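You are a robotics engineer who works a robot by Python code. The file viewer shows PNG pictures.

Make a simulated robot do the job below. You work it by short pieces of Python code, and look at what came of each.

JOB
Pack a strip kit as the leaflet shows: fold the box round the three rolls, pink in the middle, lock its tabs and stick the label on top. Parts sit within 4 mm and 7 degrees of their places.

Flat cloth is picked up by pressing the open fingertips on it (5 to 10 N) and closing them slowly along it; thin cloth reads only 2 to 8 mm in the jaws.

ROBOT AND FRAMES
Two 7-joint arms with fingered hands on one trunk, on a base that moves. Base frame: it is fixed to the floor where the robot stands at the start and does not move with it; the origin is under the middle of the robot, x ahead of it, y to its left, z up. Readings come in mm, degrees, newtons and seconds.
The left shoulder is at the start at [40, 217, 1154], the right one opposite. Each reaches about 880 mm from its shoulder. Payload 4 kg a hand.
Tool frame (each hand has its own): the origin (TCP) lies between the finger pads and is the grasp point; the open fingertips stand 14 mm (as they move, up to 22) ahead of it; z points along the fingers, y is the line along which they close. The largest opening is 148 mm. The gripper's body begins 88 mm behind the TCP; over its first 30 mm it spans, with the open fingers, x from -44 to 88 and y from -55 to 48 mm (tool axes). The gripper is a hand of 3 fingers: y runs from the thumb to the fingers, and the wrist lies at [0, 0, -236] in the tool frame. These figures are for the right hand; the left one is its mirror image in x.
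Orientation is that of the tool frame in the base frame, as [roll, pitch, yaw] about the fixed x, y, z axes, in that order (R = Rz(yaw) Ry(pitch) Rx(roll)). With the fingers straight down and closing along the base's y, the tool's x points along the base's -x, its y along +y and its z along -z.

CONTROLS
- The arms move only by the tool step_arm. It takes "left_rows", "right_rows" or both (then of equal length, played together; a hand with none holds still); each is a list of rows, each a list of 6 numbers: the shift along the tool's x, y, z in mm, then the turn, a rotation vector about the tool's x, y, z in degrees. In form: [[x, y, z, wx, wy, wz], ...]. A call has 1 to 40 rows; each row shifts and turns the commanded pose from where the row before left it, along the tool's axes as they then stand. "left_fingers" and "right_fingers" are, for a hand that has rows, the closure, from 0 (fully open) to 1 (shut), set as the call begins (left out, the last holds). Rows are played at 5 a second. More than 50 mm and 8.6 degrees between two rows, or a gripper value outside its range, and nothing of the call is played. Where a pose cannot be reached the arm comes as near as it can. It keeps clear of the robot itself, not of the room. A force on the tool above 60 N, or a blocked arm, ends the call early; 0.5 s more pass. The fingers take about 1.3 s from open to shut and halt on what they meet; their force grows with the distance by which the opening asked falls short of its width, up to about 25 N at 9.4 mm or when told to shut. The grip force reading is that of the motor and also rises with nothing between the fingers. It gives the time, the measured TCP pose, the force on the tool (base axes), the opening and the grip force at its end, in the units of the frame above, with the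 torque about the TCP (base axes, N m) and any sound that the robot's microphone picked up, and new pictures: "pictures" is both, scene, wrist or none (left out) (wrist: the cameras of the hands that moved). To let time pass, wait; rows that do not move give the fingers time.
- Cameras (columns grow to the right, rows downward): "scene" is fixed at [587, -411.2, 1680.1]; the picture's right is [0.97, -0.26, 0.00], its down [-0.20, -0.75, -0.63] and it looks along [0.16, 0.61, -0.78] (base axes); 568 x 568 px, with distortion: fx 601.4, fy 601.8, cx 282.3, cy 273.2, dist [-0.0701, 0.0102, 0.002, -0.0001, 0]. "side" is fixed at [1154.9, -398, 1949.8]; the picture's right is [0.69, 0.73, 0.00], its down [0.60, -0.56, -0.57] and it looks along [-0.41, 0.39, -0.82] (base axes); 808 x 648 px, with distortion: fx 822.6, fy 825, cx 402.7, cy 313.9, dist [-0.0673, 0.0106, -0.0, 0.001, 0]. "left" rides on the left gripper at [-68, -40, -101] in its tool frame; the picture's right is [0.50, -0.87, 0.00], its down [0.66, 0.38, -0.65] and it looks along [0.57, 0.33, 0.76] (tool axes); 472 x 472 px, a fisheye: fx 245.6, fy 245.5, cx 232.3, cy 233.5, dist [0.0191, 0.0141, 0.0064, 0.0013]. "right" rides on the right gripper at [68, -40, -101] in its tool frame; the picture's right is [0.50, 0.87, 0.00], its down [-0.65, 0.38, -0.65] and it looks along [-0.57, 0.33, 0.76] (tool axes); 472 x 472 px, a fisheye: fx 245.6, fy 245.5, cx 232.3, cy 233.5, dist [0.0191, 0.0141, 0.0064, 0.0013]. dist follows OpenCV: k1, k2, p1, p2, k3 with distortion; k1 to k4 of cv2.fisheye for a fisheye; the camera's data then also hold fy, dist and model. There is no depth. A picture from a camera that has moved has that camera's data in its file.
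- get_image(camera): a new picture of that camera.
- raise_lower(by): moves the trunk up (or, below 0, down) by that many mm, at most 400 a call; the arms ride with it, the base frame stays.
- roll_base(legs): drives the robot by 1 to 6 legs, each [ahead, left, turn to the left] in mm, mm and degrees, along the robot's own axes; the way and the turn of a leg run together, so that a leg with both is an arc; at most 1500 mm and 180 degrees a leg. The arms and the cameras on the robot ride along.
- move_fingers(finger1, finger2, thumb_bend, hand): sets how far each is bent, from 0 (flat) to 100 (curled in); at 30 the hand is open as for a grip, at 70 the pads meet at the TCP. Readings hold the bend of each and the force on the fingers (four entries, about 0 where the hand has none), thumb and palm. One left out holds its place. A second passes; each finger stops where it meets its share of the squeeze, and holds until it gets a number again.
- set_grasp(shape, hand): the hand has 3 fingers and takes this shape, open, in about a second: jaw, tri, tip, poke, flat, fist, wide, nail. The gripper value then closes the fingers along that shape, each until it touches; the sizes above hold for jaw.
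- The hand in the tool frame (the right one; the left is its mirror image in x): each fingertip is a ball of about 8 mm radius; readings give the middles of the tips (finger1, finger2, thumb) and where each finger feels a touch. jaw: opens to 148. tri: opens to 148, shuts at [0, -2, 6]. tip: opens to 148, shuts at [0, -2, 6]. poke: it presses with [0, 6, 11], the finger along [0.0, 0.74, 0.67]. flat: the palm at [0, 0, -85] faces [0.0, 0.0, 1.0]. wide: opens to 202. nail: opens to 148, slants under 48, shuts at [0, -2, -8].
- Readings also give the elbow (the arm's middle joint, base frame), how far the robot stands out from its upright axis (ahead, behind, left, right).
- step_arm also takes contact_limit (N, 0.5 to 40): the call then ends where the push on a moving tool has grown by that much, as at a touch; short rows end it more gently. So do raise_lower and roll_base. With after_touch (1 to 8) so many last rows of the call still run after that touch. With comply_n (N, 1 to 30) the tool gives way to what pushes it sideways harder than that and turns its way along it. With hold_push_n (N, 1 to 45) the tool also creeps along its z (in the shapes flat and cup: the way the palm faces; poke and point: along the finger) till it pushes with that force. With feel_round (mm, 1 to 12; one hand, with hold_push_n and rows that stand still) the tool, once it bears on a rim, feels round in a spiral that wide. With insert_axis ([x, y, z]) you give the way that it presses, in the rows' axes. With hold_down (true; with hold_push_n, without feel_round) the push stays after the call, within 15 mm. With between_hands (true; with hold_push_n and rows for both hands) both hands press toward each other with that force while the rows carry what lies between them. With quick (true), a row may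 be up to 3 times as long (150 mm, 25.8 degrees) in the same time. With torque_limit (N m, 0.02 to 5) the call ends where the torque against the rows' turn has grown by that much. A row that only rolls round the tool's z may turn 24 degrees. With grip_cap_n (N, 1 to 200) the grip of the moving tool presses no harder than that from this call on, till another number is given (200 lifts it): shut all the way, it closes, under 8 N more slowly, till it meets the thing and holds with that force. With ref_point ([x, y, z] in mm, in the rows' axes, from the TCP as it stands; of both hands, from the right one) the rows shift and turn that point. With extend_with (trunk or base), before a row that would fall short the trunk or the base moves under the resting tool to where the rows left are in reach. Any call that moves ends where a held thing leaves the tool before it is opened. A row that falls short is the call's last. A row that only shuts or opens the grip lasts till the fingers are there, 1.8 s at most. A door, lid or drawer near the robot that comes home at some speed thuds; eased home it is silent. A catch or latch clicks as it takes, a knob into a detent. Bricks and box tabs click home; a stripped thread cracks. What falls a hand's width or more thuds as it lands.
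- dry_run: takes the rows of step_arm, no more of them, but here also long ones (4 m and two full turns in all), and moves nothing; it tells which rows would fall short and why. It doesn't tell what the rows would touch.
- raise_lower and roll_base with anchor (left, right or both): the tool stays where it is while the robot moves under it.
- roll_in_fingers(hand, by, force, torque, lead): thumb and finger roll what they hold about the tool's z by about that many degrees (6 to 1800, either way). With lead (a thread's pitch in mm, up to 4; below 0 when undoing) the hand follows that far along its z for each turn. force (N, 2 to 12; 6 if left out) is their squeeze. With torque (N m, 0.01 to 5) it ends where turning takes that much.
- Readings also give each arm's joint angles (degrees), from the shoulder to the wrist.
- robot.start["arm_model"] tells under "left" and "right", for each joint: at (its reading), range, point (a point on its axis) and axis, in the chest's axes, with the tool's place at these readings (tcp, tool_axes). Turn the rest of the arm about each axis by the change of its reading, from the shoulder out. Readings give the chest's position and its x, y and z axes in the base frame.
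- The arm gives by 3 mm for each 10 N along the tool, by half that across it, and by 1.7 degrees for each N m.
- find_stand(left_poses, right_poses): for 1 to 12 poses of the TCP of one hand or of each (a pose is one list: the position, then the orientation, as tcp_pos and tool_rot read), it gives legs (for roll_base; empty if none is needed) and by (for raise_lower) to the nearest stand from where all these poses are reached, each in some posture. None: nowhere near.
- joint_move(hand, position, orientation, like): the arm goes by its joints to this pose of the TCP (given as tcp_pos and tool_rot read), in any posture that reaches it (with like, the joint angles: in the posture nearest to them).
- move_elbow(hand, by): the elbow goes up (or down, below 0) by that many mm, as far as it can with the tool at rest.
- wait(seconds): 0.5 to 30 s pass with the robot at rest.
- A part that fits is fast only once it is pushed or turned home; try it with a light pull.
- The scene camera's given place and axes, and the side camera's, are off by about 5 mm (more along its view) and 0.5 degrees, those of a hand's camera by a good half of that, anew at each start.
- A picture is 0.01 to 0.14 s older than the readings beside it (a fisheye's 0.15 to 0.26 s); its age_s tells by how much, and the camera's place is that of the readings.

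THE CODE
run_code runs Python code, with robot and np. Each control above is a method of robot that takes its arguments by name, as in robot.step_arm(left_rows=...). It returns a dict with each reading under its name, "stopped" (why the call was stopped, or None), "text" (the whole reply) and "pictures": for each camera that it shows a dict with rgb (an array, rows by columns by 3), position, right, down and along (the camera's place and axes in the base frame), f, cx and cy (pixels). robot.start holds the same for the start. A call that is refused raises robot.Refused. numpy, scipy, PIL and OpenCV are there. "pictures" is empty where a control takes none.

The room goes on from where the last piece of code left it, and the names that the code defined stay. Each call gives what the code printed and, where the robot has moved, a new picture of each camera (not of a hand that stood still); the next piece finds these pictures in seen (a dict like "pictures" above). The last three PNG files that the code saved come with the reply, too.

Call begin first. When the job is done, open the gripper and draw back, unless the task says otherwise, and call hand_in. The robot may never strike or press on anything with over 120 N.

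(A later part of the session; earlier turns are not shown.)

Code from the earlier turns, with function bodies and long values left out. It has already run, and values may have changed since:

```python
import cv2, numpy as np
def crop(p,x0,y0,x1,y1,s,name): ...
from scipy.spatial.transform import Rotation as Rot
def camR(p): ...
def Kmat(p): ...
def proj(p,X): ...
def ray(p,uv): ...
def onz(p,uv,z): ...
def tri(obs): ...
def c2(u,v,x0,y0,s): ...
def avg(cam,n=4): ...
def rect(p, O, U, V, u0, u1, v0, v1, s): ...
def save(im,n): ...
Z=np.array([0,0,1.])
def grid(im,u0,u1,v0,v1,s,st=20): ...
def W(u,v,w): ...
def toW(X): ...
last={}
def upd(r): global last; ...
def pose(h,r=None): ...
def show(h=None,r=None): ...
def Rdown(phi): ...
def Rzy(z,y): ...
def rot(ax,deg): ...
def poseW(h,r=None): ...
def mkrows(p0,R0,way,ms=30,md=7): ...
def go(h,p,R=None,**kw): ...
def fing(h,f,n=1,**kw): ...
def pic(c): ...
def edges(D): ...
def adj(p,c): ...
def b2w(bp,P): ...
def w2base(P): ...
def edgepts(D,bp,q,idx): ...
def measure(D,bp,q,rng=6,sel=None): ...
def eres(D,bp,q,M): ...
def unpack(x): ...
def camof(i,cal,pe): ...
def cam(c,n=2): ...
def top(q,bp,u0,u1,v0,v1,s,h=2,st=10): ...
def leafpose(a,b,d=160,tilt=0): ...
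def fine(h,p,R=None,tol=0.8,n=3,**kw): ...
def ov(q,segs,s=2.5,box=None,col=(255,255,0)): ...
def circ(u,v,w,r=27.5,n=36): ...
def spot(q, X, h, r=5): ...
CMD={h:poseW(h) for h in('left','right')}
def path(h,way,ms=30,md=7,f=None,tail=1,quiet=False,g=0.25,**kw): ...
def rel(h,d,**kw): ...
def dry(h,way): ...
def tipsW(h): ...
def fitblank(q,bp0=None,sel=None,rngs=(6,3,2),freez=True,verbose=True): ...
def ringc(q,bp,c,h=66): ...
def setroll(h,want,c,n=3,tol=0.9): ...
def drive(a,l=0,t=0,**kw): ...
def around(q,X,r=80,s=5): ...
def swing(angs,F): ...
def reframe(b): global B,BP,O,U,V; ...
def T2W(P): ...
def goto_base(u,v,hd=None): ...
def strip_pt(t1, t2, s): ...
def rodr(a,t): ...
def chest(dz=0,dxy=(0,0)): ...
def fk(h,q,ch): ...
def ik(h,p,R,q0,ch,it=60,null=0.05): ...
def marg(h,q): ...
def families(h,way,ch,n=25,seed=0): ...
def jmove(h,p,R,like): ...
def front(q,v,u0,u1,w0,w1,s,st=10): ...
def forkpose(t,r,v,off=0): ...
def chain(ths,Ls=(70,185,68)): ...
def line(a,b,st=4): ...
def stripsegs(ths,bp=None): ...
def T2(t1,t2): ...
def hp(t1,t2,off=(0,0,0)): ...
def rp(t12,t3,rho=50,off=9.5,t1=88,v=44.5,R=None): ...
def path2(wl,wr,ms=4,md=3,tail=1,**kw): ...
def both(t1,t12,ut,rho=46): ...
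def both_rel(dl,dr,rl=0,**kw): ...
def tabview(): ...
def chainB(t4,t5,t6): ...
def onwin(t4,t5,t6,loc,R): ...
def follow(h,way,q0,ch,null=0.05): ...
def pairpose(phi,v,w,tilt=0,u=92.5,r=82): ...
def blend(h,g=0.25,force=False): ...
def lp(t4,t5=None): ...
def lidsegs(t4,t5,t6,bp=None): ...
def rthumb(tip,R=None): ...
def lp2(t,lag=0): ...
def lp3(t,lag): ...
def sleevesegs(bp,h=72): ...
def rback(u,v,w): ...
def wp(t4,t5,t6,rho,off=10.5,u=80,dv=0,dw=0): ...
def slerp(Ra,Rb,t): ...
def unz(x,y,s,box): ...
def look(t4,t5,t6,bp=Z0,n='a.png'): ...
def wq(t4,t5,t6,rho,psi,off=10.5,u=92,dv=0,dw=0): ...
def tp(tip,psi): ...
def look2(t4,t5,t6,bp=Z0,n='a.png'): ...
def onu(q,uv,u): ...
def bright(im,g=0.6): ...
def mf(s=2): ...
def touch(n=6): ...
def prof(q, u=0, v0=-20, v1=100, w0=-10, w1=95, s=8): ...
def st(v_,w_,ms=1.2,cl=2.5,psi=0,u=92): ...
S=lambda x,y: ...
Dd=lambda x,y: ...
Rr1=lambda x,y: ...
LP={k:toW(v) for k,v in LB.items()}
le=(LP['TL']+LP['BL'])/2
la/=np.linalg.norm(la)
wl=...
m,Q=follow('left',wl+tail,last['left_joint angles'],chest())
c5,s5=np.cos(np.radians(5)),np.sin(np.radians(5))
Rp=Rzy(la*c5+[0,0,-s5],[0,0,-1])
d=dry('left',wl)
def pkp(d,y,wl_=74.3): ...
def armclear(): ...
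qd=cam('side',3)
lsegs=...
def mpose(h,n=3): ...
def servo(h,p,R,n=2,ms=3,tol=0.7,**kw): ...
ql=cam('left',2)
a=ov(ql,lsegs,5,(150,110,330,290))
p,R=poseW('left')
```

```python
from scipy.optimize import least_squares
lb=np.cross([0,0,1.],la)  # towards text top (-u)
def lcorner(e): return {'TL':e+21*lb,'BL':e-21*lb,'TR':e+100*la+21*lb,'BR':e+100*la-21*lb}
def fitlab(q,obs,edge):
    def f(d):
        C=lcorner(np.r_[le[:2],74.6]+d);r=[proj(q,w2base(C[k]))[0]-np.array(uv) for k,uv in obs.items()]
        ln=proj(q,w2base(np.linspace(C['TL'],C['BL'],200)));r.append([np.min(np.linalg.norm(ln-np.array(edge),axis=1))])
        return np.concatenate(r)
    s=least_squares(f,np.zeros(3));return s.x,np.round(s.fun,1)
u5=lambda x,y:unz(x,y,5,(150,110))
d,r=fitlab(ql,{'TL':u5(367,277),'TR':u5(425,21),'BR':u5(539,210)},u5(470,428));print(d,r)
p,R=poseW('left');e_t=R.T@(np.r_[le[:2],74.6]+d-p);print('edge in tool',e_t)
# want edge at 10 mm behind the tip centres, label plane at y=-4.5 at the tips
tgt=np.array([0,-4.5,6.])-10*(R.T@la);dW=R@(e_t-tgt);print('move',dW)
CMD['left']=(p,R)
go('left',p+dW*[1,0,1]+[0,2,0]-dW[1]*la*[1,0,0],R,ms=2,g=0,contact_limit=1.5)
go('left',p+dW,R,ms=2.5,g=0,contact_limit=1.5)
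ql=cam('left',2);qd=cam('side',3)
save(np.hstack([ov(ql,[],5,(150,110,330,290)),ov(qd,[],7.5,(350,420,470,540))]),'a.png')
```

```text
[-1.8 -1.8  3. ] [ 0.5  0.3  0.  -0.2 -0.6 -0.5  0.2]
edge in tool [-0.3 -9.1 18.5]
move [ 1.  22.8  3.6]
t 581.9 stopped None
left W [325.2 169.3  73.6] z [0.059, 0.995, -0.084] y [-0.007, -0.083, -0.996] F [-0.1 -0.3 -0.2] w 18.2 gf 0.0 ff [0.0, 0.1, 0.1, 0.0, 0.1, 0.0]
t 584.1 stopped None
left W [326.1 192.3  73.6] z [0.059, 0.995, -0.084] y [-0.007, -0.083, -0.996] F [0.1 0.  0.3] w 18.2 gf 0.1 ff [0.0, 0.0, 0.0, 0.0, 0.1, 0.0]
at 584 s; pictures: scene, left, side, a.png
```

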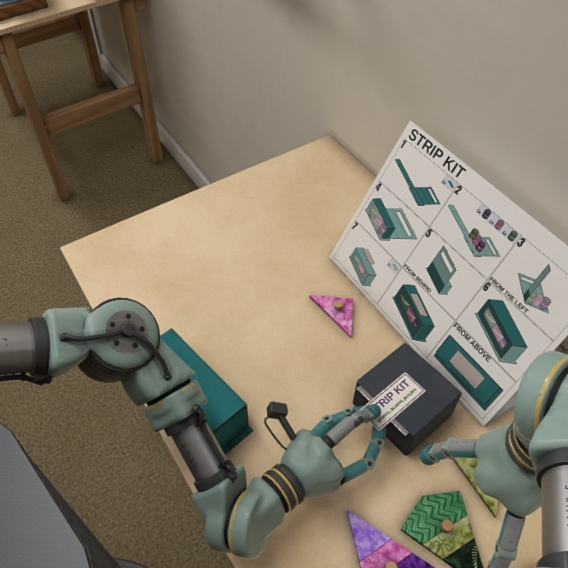

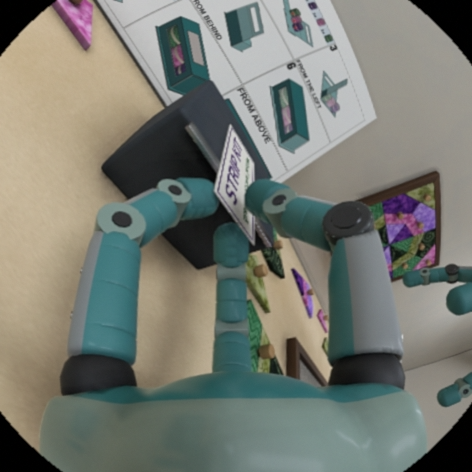

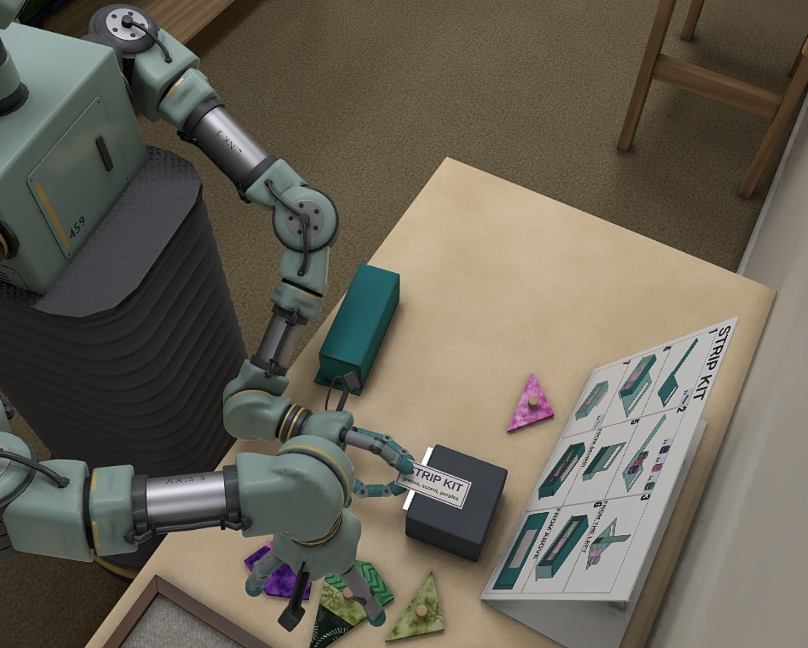

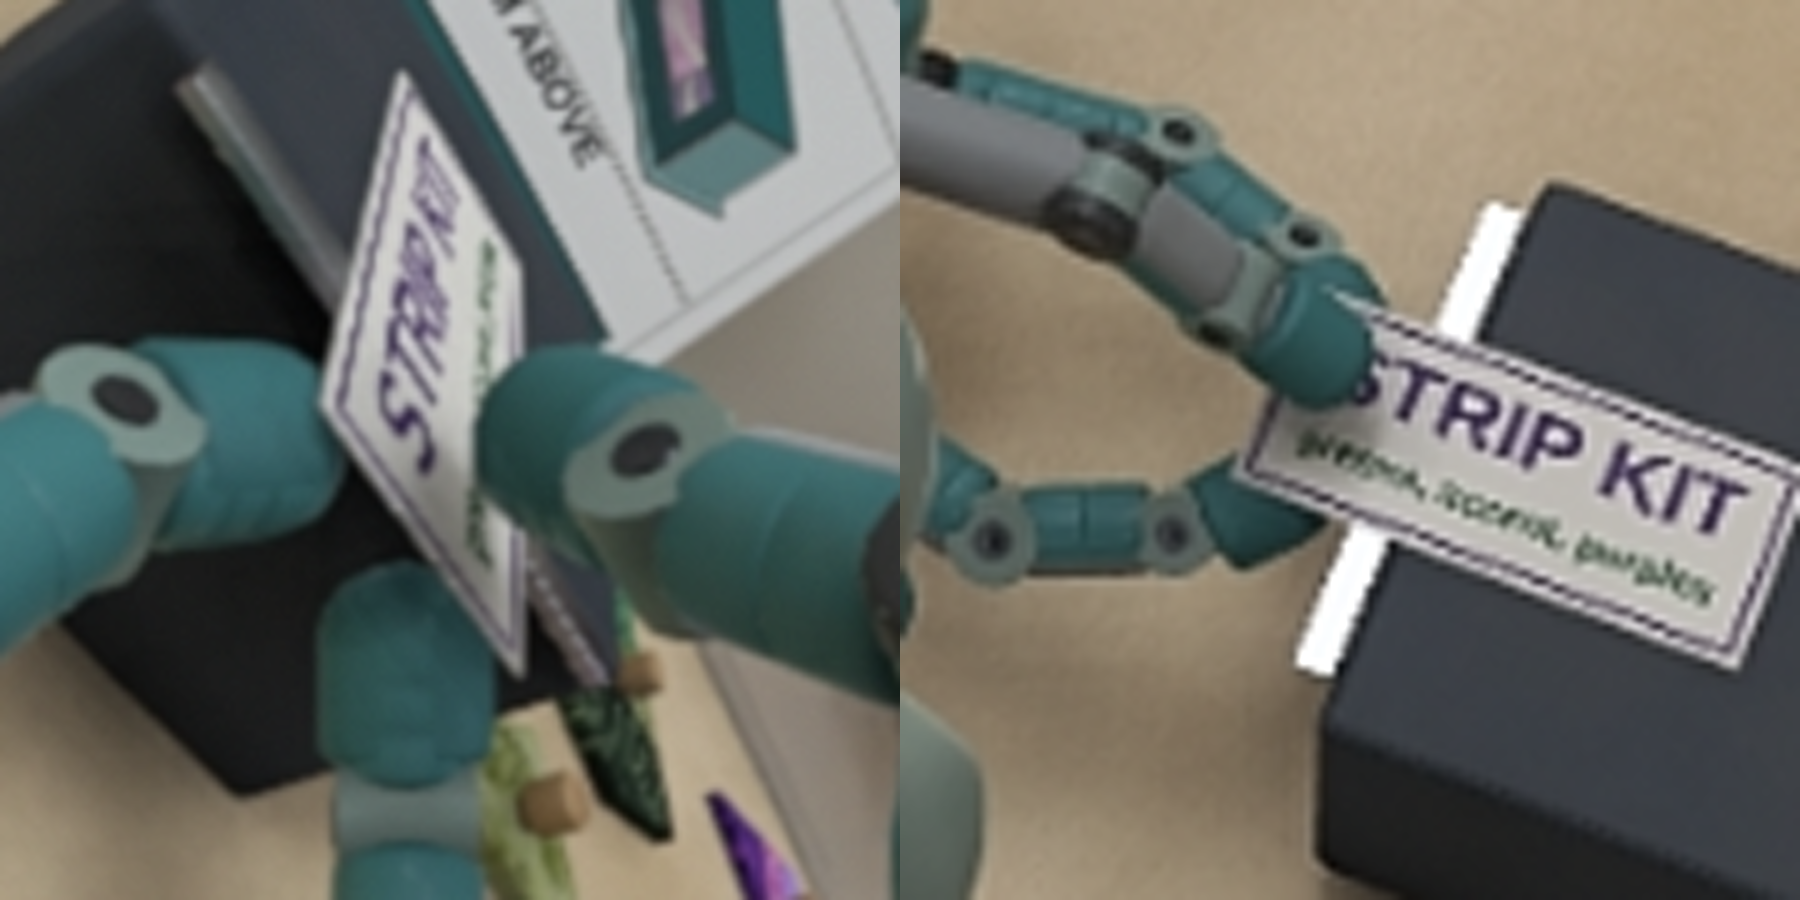

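```python
def fitlab4(q,obs,Rl0,e0,freeR=False):
    # label frame: x along length from pinched end, y towards text top
    Lc={'TL':[0,21,0],'BL':[0,-21,0],'TR':[100,21,0],'BR':[100,-21,0]}
    def f(x):
        R_=Rot.from_rotvec(x[3:]).as_matrix()@Rl0
        r=[proj(q_,w2base(e0+x[:3]+R_@np.array(Lc[k])))[0]-np.array(uv) for q_,o_ in zip(q,obs) for k,uv in o_.items()]
        return np.r_[np.concatenate(r),x[3:]*(0.1 if freeR else 1000)]
    s=least_squares(f,np.zeros(6));return e0+s.x[:3],Rot.from_rotvec(s.x[3:]).as_matrix()@Rl0,np.round(s.fun[:-3],1)
Rl0=np.array([la,lb,[0,0,1.]]).T
e,Rl_,r=fitlab4([ql],[{'TL':u5(318,405),'TR':u5(401,66),'BR':u5(522,268),'BL':u5(525,682)}],Rl0,le);print(e,r)
p,R=poseW('left');e_t=R.T@(e-p);a_t=R.T@la;print('edge in tool',e_t,'plane y at tips',e_t[1]+a_t[1]/a_t[2]*(6-e_t[2]))
```

```text
[326.3 190.3  77.1] [ 0.2 -0.2 -0.1  0.2  0.  -0.2 -0.2  0.3]
edge in tool [ 0.4 -3.3 -2.2] plane y at tips -3.9773828738908086
at 584 s; pictures: none, as the robot has not moved
```

```python
rel('left',la*1.5+[0,0,1.3],ms=1.5,g=0,contact_limit=1.5)
fing('left',1.0,6,grip_cap_n=6);show('left')
print(last['left_fingertips'],last['left_touch'],last['left_bend'])
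mf(1.5)
ql=cam('left',2);qd=cam('side',3)
save(np.hstack([ov(ql,[],5,(150,110,330,290)),ov(qd,[],7.5,(350,420,470,540))]),'a.png')
```

```text
t 584.9 stopped None
left W [326.2 193.5  74.8] z [0.059, 0.995, -0.084] y [-0.007, -0.083, -0.996] F [ 0.3 -0.6  0. ] w 18.2 gf 0.1 ff [0.1, 0.1, 0.1, 0.0, 0.1, 0.1]
t 586.9 stopped None
left W [326.1 193.5  74.8] z [0.059, 0.995, -0.084] y [-0.007, -0.083, -0.996] F [-0.1 -0.4 -0.3] w 1.9 gf 6.1 ff [0.1, 0.0, 0.0, 0.0, 5.6, 0.0]
[[-6.3, 3.2, 4.7], [6.5, 3.5, 6.0], [1.1, -9.3, 4.7]] [None, None, [0.0, -2.9, 6.2]] [70.0, 71.0, 69.0]
meanF L [-0.4 -0.5  1.6] [0.0, 0.1, 0.0] R [0.1 1.1 0.2] [0.0, 0.0, 0.0]
at 588 s; pictures: scene, left, side, a.png
```

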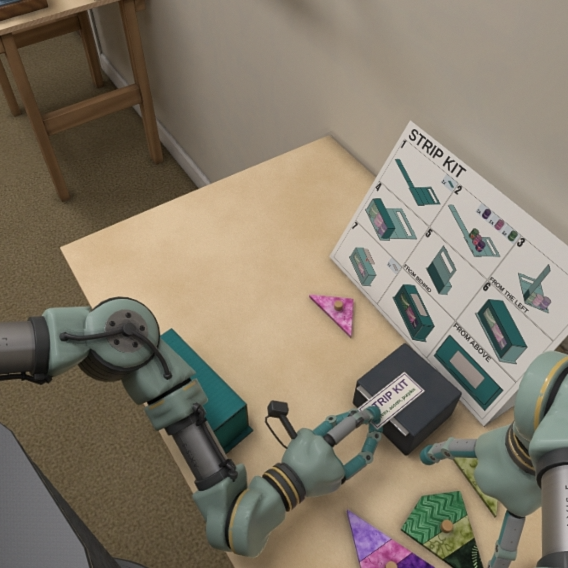

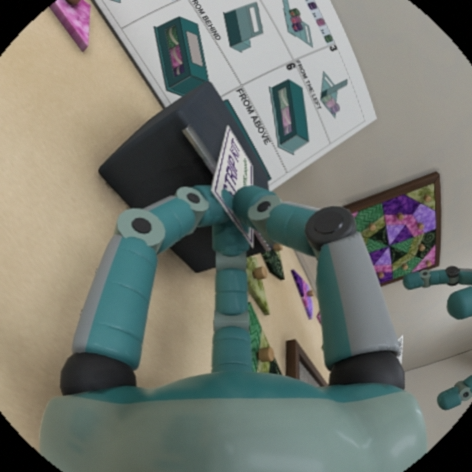

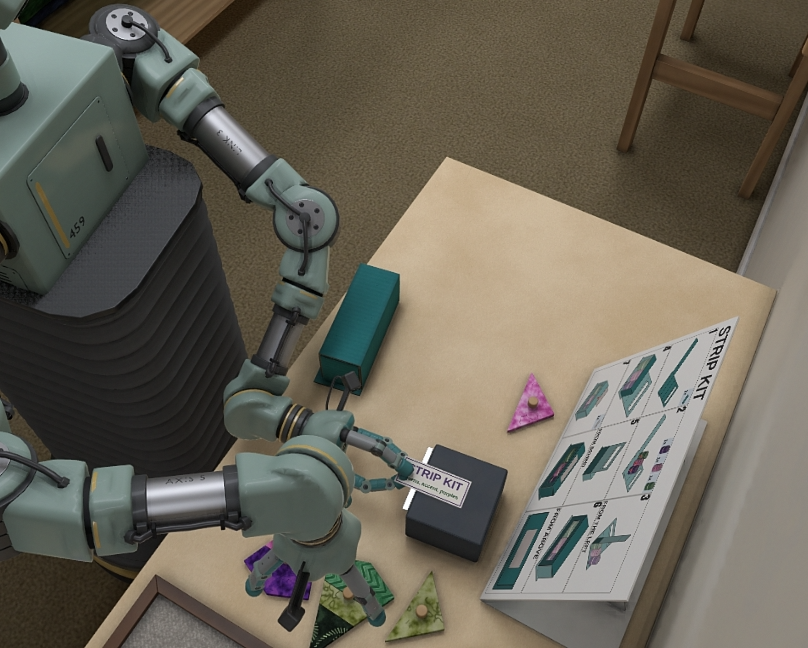

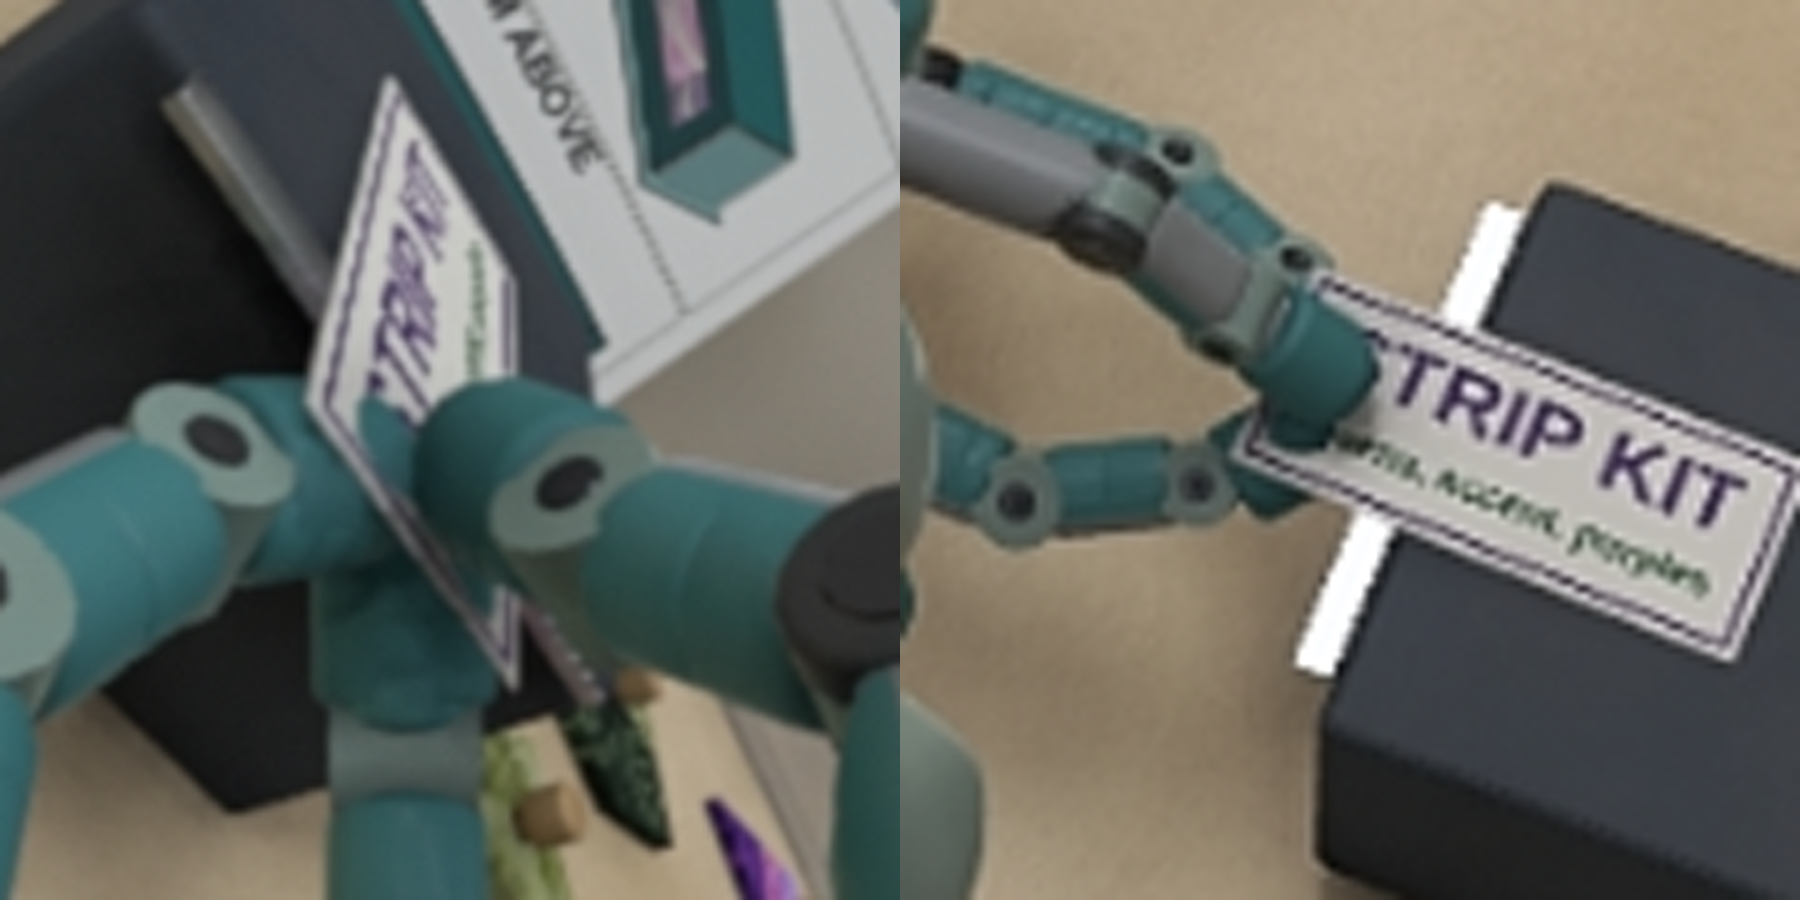

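```python
print('\n'.join(l for l in last['text'].split('\n') if l.startswith('left_') and any(k in l for k in ('force','torque','touch','tips','width'))))
for i in range(2):
    rel('left',[0,0,2],ms=1,g=0,contact_limit=3)
    mf(1.5);print(last['left_finger forces'],last['left_touch'],last['left_grip_width'],last['left_mean force'])
ql=cam('left',2);qd=cam('side',3)
save(np.hstack([ov(ql,[],5,(150,110,330,290)),ov(qd,[],7.5,(350,420,470,540))]),'a.png')
```

```text
left_wrist_force: [-0.6, 0.1, 1.6]
left_mean force: [-0.24, 0.09, 0.18]
left_torque: [-0.02, -0.03, 0.04]
left_grip_width: 1.9
left_finger_force: 6.2
left_finger forces: [0.0, 0.1, 0.0, 0.2, 5.5, 0.0]
left_fingertips: [[-6.3, 3.2, 4.7], [6.5, 3.5, 6.0], [1.1, -9.3, 4.7]]
left_touch: [-, -, [0.6, -3.0, 6.2]]
t 589.2 stopped None
left W [325.7 192.9  76.4] z [0.059, 0.995, -0.084] y [-0.007, -0.083, -0.996] F [0.8 0.  0.1] w 1.9 gf 6.0 ff [0.1, 0.1, 0.0, 0.0, 5.3, 0.0]
meanF L [-0.  -0.5 -0.5] [0.0, 0.0, 0.0] R [0.3 1.  0.2] [0.0, 0.0, 0.0]
[0.0, 0.0, 0.0, 0.0, 5.4, 0.0] [None, None, [0.1, -2.4, 6.0]] 1.9 [-0.01, 0.11, 0.04]
t 591.6 stopped None
left W [324.4 192.8  78.1] z [0.059, 0.995, -0.084] y [-0.007, -0.083, -0.996] F [ 0.7 -0.2 -1. ] w 1.9 gf 5.5 ff [0.0, 0.0, 0.0, 0.0, 5.4, 0.1]
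meanF L [ 0.6  0.6 -0.5] [0.1, 0.0, 0.0] R [0.2 0.1 0.4] [0.0, 0.1, 0.1]
[0.1, 0.0, 0.0, 0.1, 5.4, 0.1] [None, None, [-0.1, -2.7, 6.3]] 1.9 [-0.15, 0.04, 0.2]
at 593 s; pictures: scene, left, side, a.png
```

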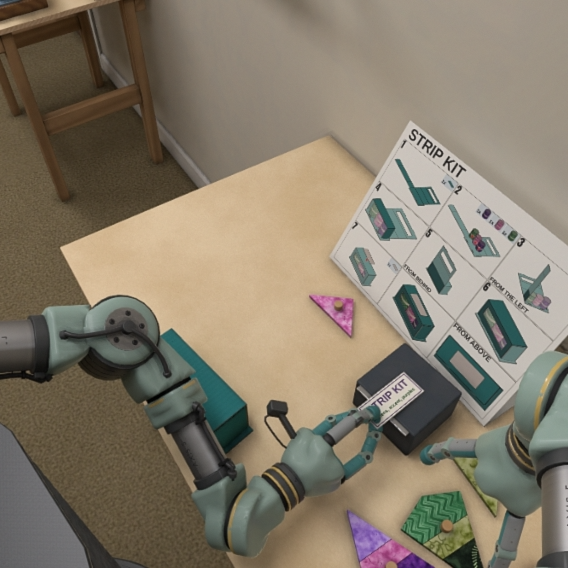

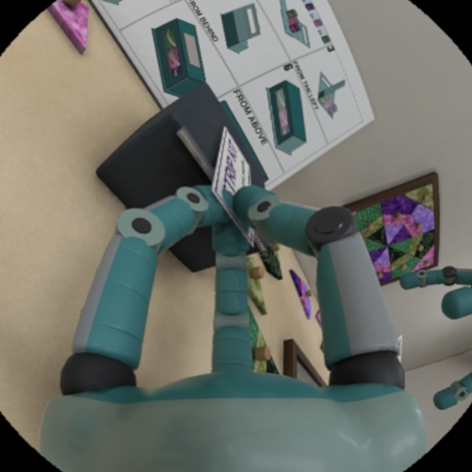

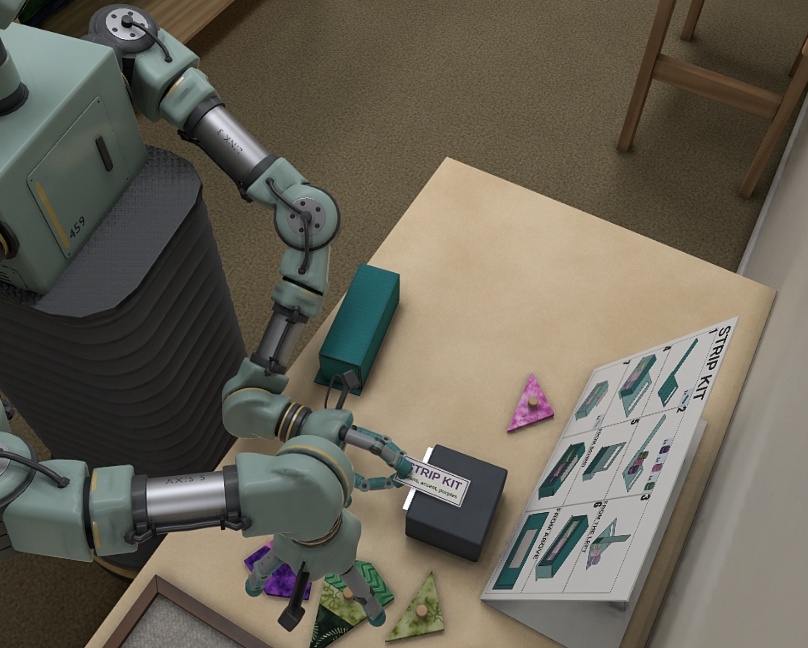

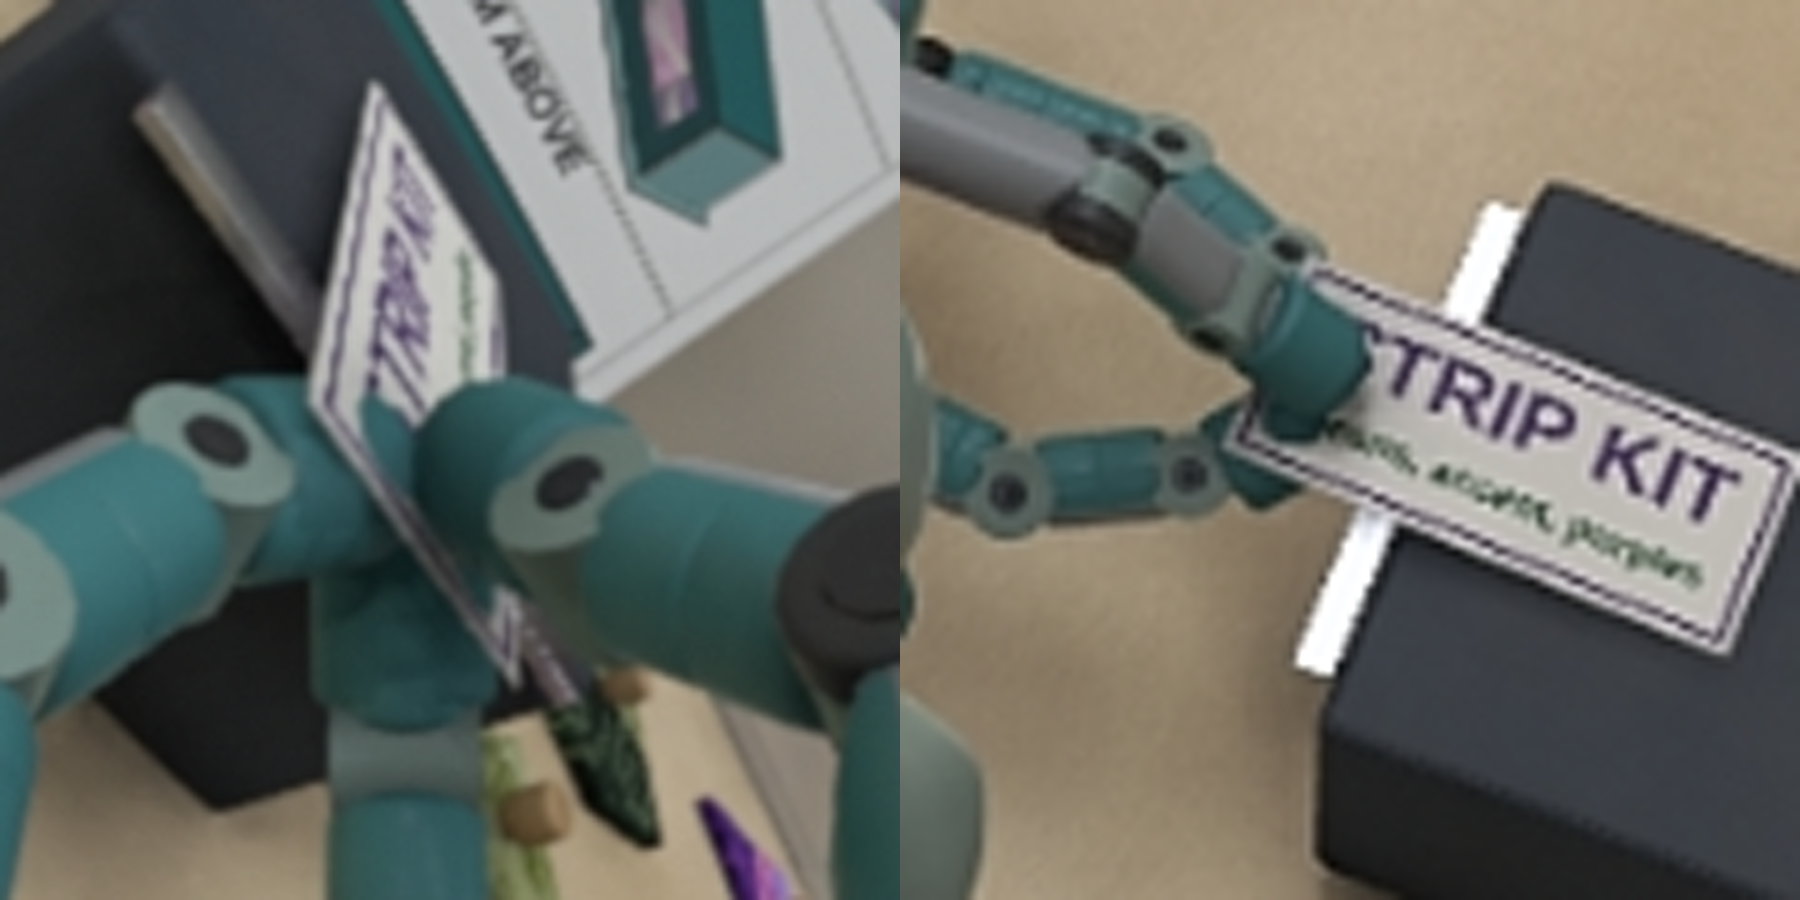

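```python
for i in range(2):
    rel('left',[0,0,8],ms=2,g=0,contact_limit=3)
mf(1.5);print(last['left_finger forces'],last['left_touch'],last['left_grip_width'],last['left_mean force'])
ql=cam('left',2);qd=cam('side',3);qs=cam('scene',3);qr=cam('right',2)
save(np.hstack([ov(ql,[],5,(150,110,330,290)),ov(qd,[],7.5,(350,420,470,540))]),'a.png')
save(np.hstack([ov(qs,[],8,(335,345,445,455)),ov(qr,[],8,(110,210,220,320))]),'b.png')
```

```text
t 594.6 stopped None
left W [326.6 191.9  87.6] z [0.059, 0.995, -0.084] y [-0.007, -0.083, -0.996] F [ 0.3 -0.3  0.6] w 1.9 gf 6.2 ff [0.0, 0.0, 0.1, 0.1, 5.4, 0.0]
t 595.8 stopped None
left W [327.3 193.1  94.4] z [0.059, 0.995, -0.085] y [-0.007, -0.085, -0.996] F [ 0.2 -0.3  0. ] w 1.9 gf 6.0 ff [0.0, 0.1, 0.0, 0.0, 5.5, 0.0]
meanF L [-0.1 -0.4 -0.3] [0.1, 0.0, 0.0] R [-1.3 -0.5 -0.8] [0.1, 0.1, 0.1]
[0.1, 0.0, 0.0, 0.0, 5.4, 0.1] [None, None, [-0.7, -3.8, 6.5]] 1.9 [-0.23, 0.08, -0.01]
at 597 s; pictures: scene, left, side, a.png, b.png
```

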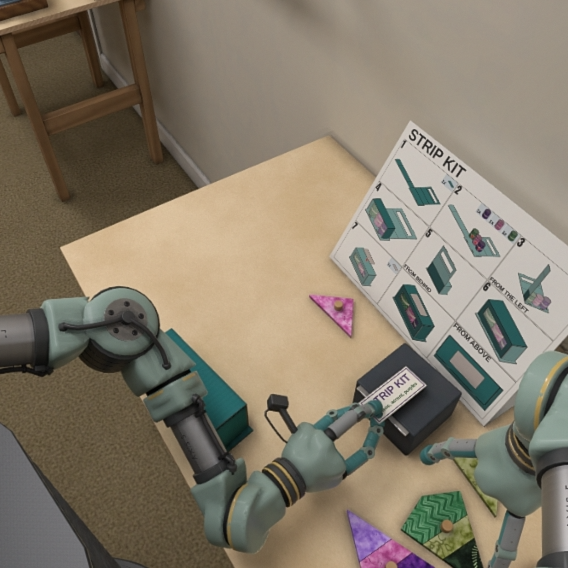

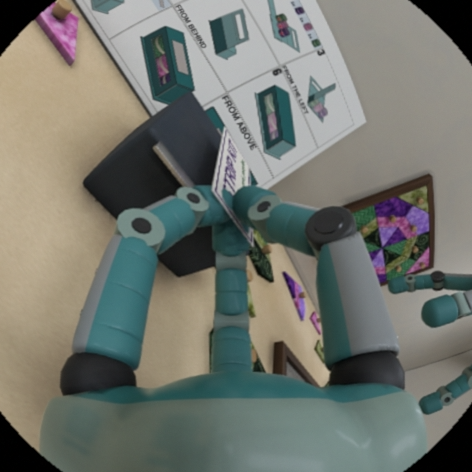

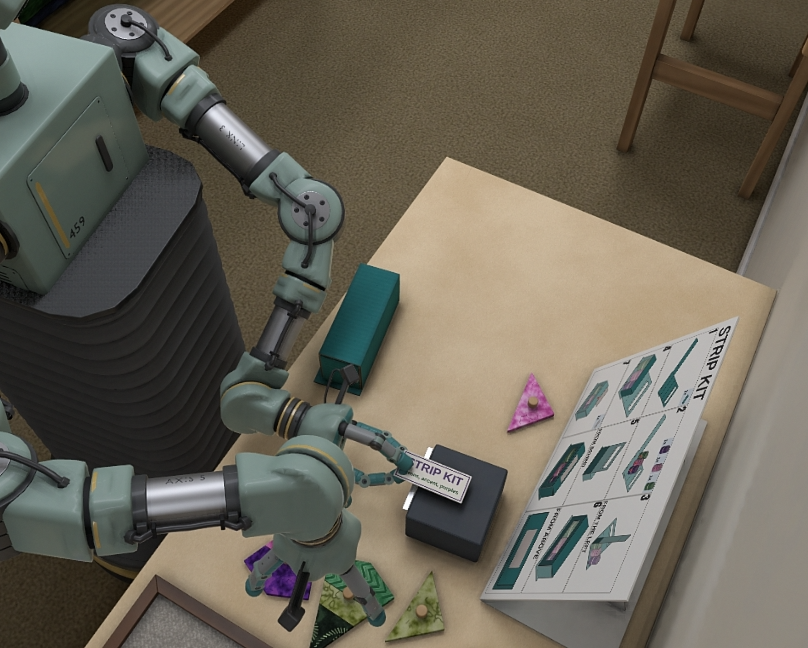

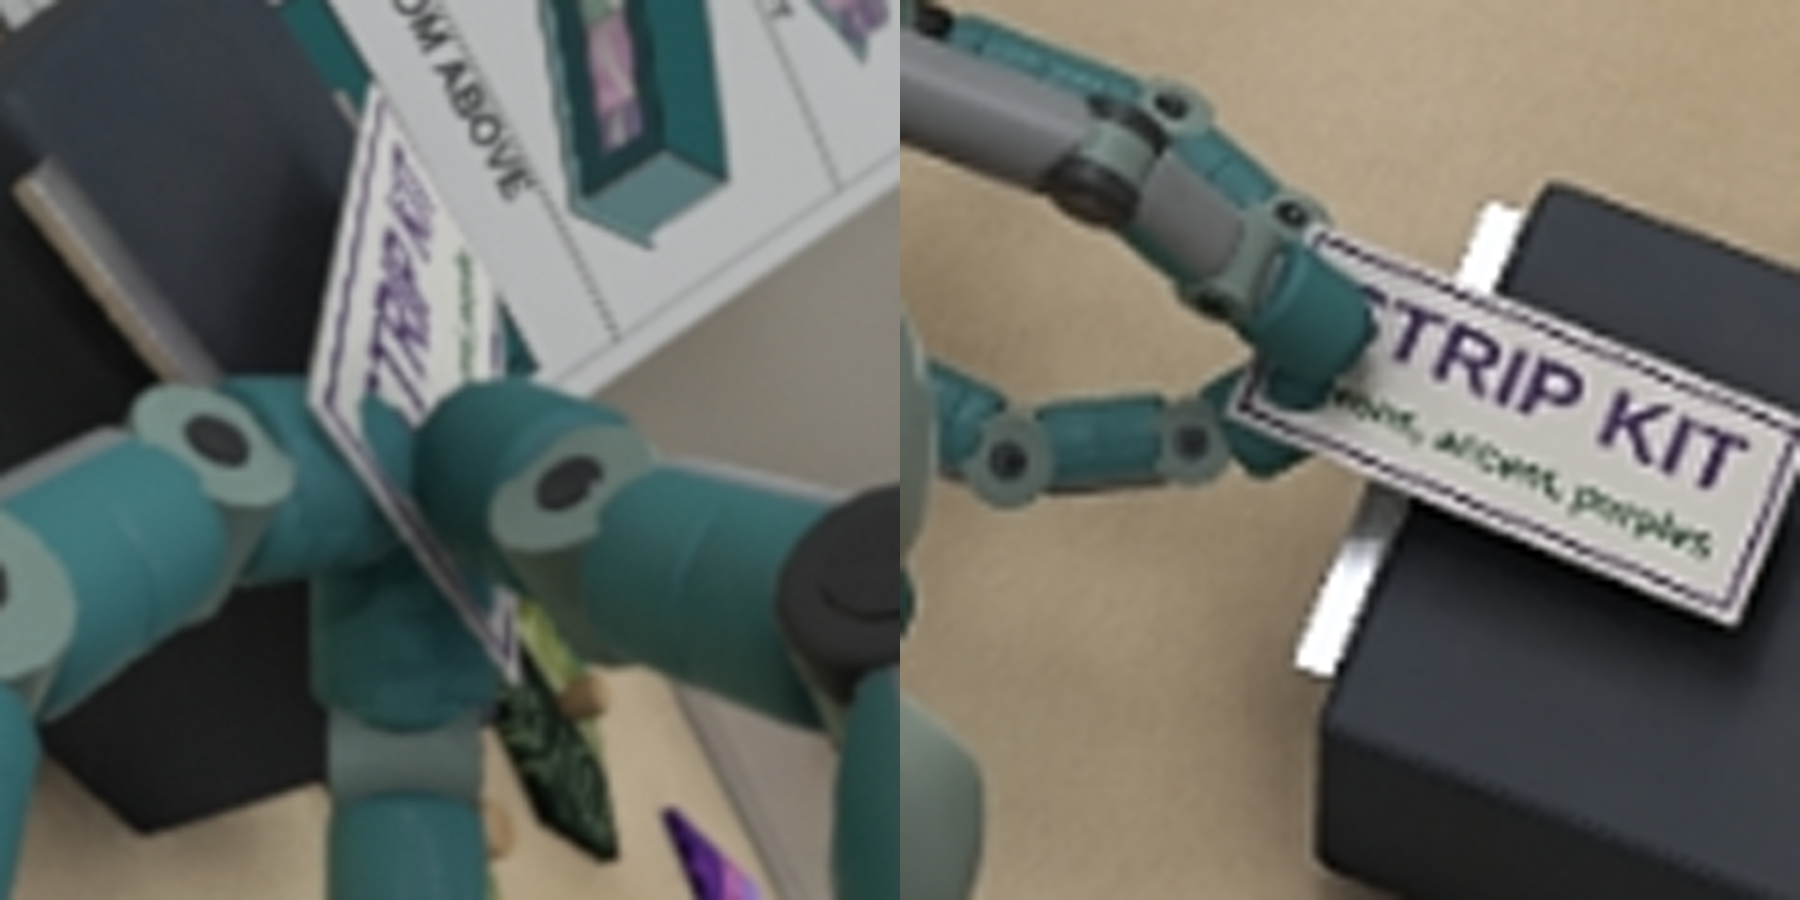

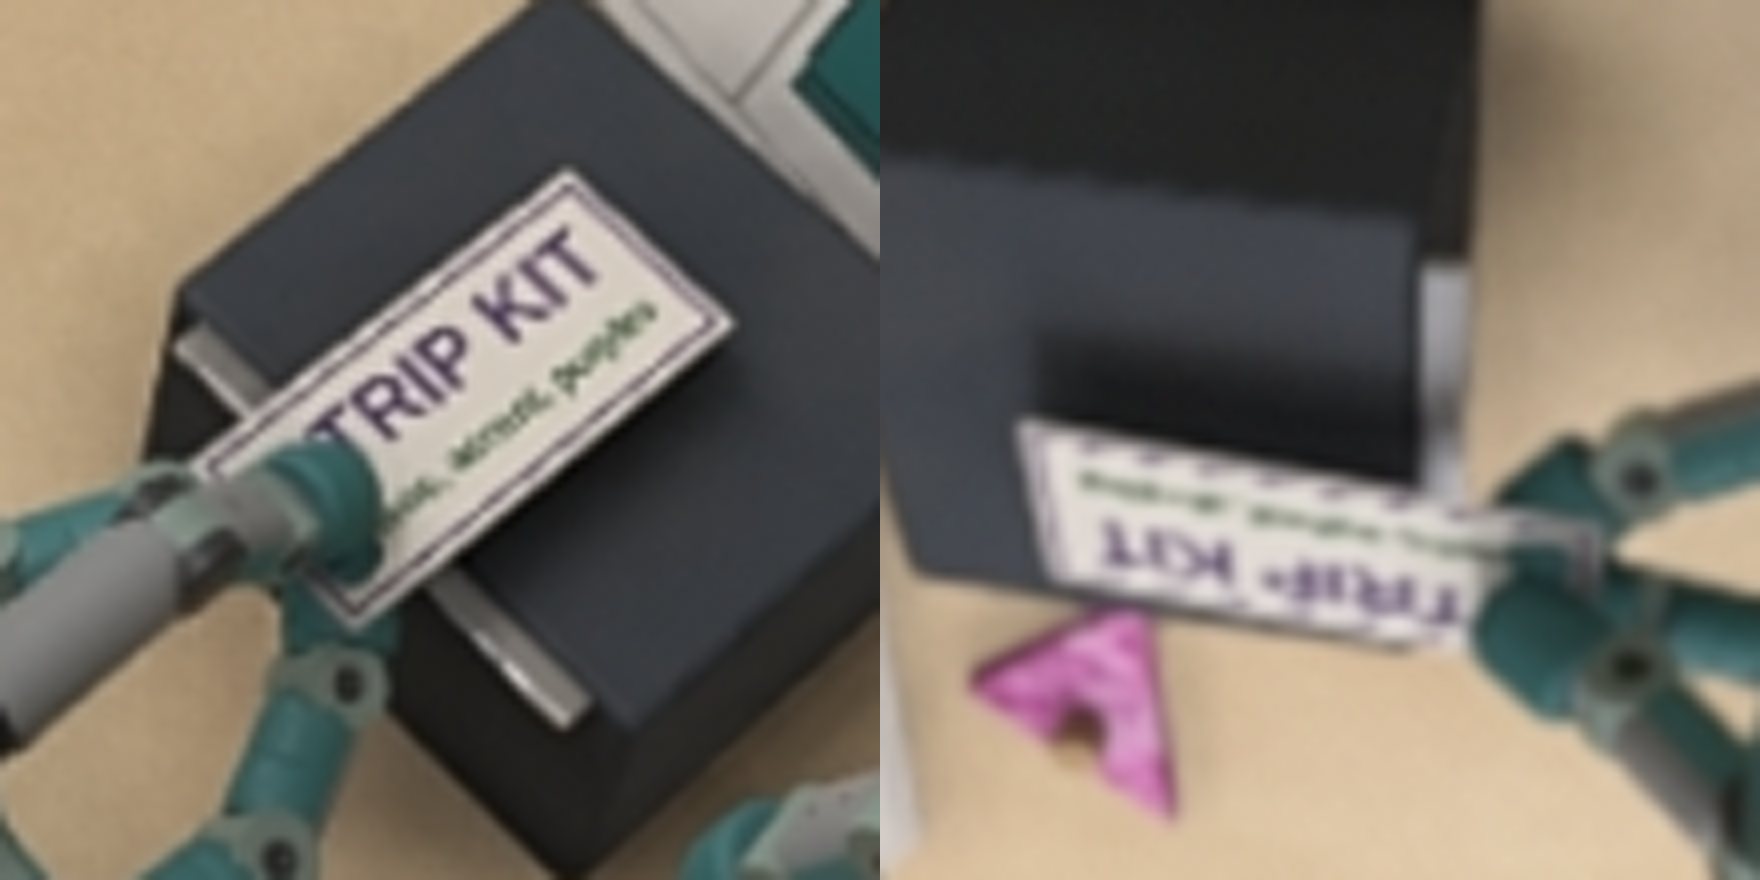

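```python
p,R=poseW('left')
S2=lambda x,y:unz(x,y,8,(335,345));D2=lambda x,y:unz(x-900,y,7.5,(350,420));R2=lambda x,y:unz(x-880,y,8,(110,210))
for k,o in {'DIP':[(qs,S2(348,686)),(qd,D2(1190,441)),(qr,R2(1640,480))],'PIP':[(qs,S2(280,860)),(qd,D2(1008,462))]}.items():
    X,r=tri(o);t=R.T@(toW(X)-p);print(k,np.round(t,1),'radial',round(t[0]*.866+t[1]*.5,1),'lat',round(t[0]*.5-t[1]*.866,1),r)
obsL={'TL':u5(305,400),'TR':u5(373,81),'BL':u5(517,690)}
e,Rl_,r=fitlab4([ql],[obsL],Rl0,le+[0,0,20],True);print('left only',R.T@(e-p),np.round(R.T@Rl_,3).tolist(),r)
obsS={'TR':S2(570,168),'BR':S2(740,322),'BL':S2(354,630)};obsD={'BR':D2(1735,628),'BL':D2(1224,412),'TL':D2(1308,220)}
e2,Rl2,r=fitlab4([qs,qd],[obsS,obsD],Rl0,le+[0,0,20],True);print('fixed',R.T@(e2-p),np.round(R.T@Rl2,3).tolist(),r)
e3,Rl3,r=fitlab4([ql,qs,qd],[obsL,obsS,obsD],Rl0,le+[0,0,20],True);print('all',R.T@(e3-p),np.round(R.T@Rl3,3).tolist(),r)
```

```text
DIP [22.4  6.4 -8.8] radial 22.6 lat 5.7 [array([ 0. , -0.2]), array([0.6, 0.5]), array([0.9, 0.1])]
PIP [ 37.   12.7 -39.3] radial 38.4 lat 7.5 [array([-0. ,  0.2]), array([ 0.1, -0. ])]
left only [-3.1 -3.5 -5.1] [[0.009, -1.0, -0.002], [-0.038, 0.001, -0.999], [0.999, 0.009, -0.038]] [-0.  0.  0. -0. -0. -0.]
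fixed [-2.4 -3.6 -5.2] [[0.014, -1.0, -0.007], [-0.037, 0.007, -0.999], [0.999, 0.014, -0.037]] [ 0.3  0.2 -0.3  0.   0.3  0.1 -0.1 -0.4 -0.2  0.1  0.5 -0.1]
all [-2.9 -3.3 -4.9] [[0.013, -1.0, -0.001], [-0.037, 0.0, -0.999], [0.999, 0.013, -0.037]] [ 0.1  0.1  0.1  0.6 -0.1  0.2  0.1 -0.1 -0.5 -0.2  0.2 -0.1  0.2 -0.6  0.2  0.   0.8 -0.3]
at 597 s; pictures: none, as the robot has not moved
```

```python
eT=R.T@(e3-p);RT=R.T@Rl3
def lp(far,beta,yaw=0,roll=0):
    RL=rot(Z,yaw)@rot([0,1,0],beta)@rot([1,0,0],roll);Rt=RL@RT.T
    e_=np.array(far,float)-RL@np.array([100,0,0.]);return e_-Rt@eT,Rt
p0,R0=CMD['left']
hov=lp([141.5,44.5,110],17)
print(hov)
wl=[(p0+[0,-15,80],R0),(np.array([250,140,190.]),rot(Z,-15)@R0),(np.array([160,100,190.]),rot(Z,-42)@R0),(np.array([90,65,180.]),rot(Z,-66)@R0),lp([145,44.5,150],8),hov]
tl=[lp([141.5,44.5,76],17)];tl.append((tl[0][0]+[-40,0,14],tl[0][1]))
print(dry('left',wl+tl))
m,Q=follow('left',wl+tl,last['left_joint angles'],chest());print(m);print(np.round(Q))
```

```text
(array([ 49.5,  41.6, 134.5]), array([[ 0. , -0.3,  0.9],
       [-1. ,  0. ,  0. ],
       [-0. , -0.9, -0.3]]))
every row is in reach
9.855584212977817
[[  67.   -4. -101.   92.   23. -120.  -40.]
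 [  67.   18. -102.  118.   10. -106.  -52.]
 [  72.   48. -108.  127.  -28.  -50.  -57.]
 [  78.   61. -114.  114. -124.  -29.   25.]
 [  90.   57. -130.   98. -147.  -57.   61.]
 [  96.   55. -137.  100. -151.  -49.   60.]
 [  91.   53. -136.   96. -149.  -51.   56.]
 [  92.   58. -136.   94. -153.  -57.   63.]]
at 597 s; pictures: scene, side
```

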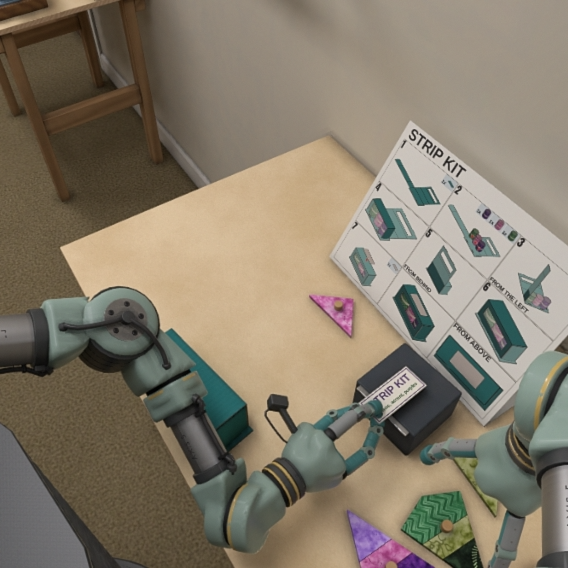

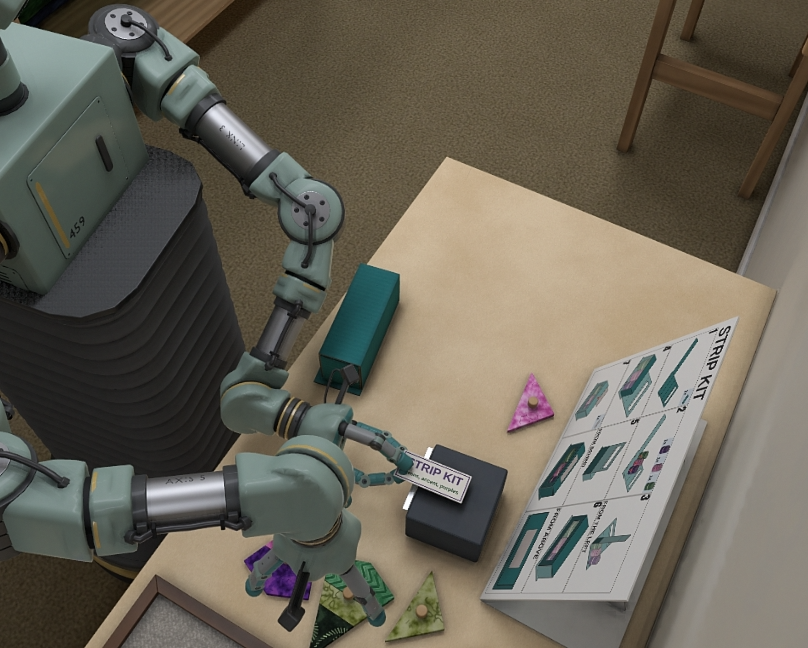

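```python
for i,wp_ in enumerate(wl[:5]):
    d=dry('left',[wp_])
    if not d.startswith('every'): print(d);break
    r=path('left',[wp_],ms=12,md=3);armclear()
    if r['stopped'] or last['left_finger forces'][4]<2: break
```

```text
t 599.3 stopped None
left W [326.3 180.8 175.5] z [0.059, 0.995, -0.084] y [-0.007, -0.083, -0.996] F [-0.4  0.3  0.8] w 1.9 gf 6.3 ff [0.0, 0.0, 0.0, 0.0, 5.4, 0.0]
elbow [ 55. -18. 291.] wrist [315. -59. 197.] axis-to-box 162 [75.2, -6.2, -110.7, 92.1, 35.4, -124.3, -27.6]
t 601.6 stopped None
left W [250.  137.6 189.7] z [0.309, 0.947, -0.091] y [-0.033, -0.085, -0.996] F [-0.2 -0.2  0. ] w 1.9 gf 5.7 ff [0.1, 0.0, 0.0, 0.0, 5.4, 0.1]
elbow [-58.  -1. 334.] wrist [179. -90. 215.] axis-to-box 165 [82.9, 11.0, -119.9, 119.6, 25.1, -118.6, -26.5]
t 604.6 stopped None
left W [161.6  99.1 189.6] z [0.707, 0.702, -0.091] y [-0.063, -0.065, -0.996] F [-0.9  0.3  0. ] w 1.9 gf 5.6 ff [0.0, 0.0, 0.0, 0.1, 5.4, 0.0]
elbow [-214.  -46.  395.] wrist [ -4. -71. 212.] axis-to-box 154 [95.6, 35.9, -140.1, 129.2, -26.3, -73.3, -29.3]
t 606.9 stopped None
left W [ 88.6  65.  183.5] z [0.932, 0.352, -0.087] y [-0.081, -0.032, -0.996] F [-0.7 -0.1  0.7] w 2.2 gf 6.1 ff [0.0, 0.0, 0.0, 0.0, 5.1, 0.0]
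elbow [-306. -122.  400.] wrist [-131.  -22.  206.] axis-to-box 186 [98.1, 54.3, -141.6, 115.9, -98.8, -43.4, 12.4]
t 609.5 stopped None
left W [ 50.1  40.8 159.4] z [0.984, 0.012, -0.177] y [-0.177, -0.002, -0.984] F [-0.5  0.6  0. ] w 2.2 gf 5.5 ff [0.1, 0.0, 0.1, 0.0, 5.0, 0.1]
elbow [-297. -115.  413.] wrist [-181.   32.  206.] axis-to-box 223 [99.2, 52.2, -145.0, 99.8, -133.1, -60.0, 50.5]
at 609 s; pictures: scene, left, side
```

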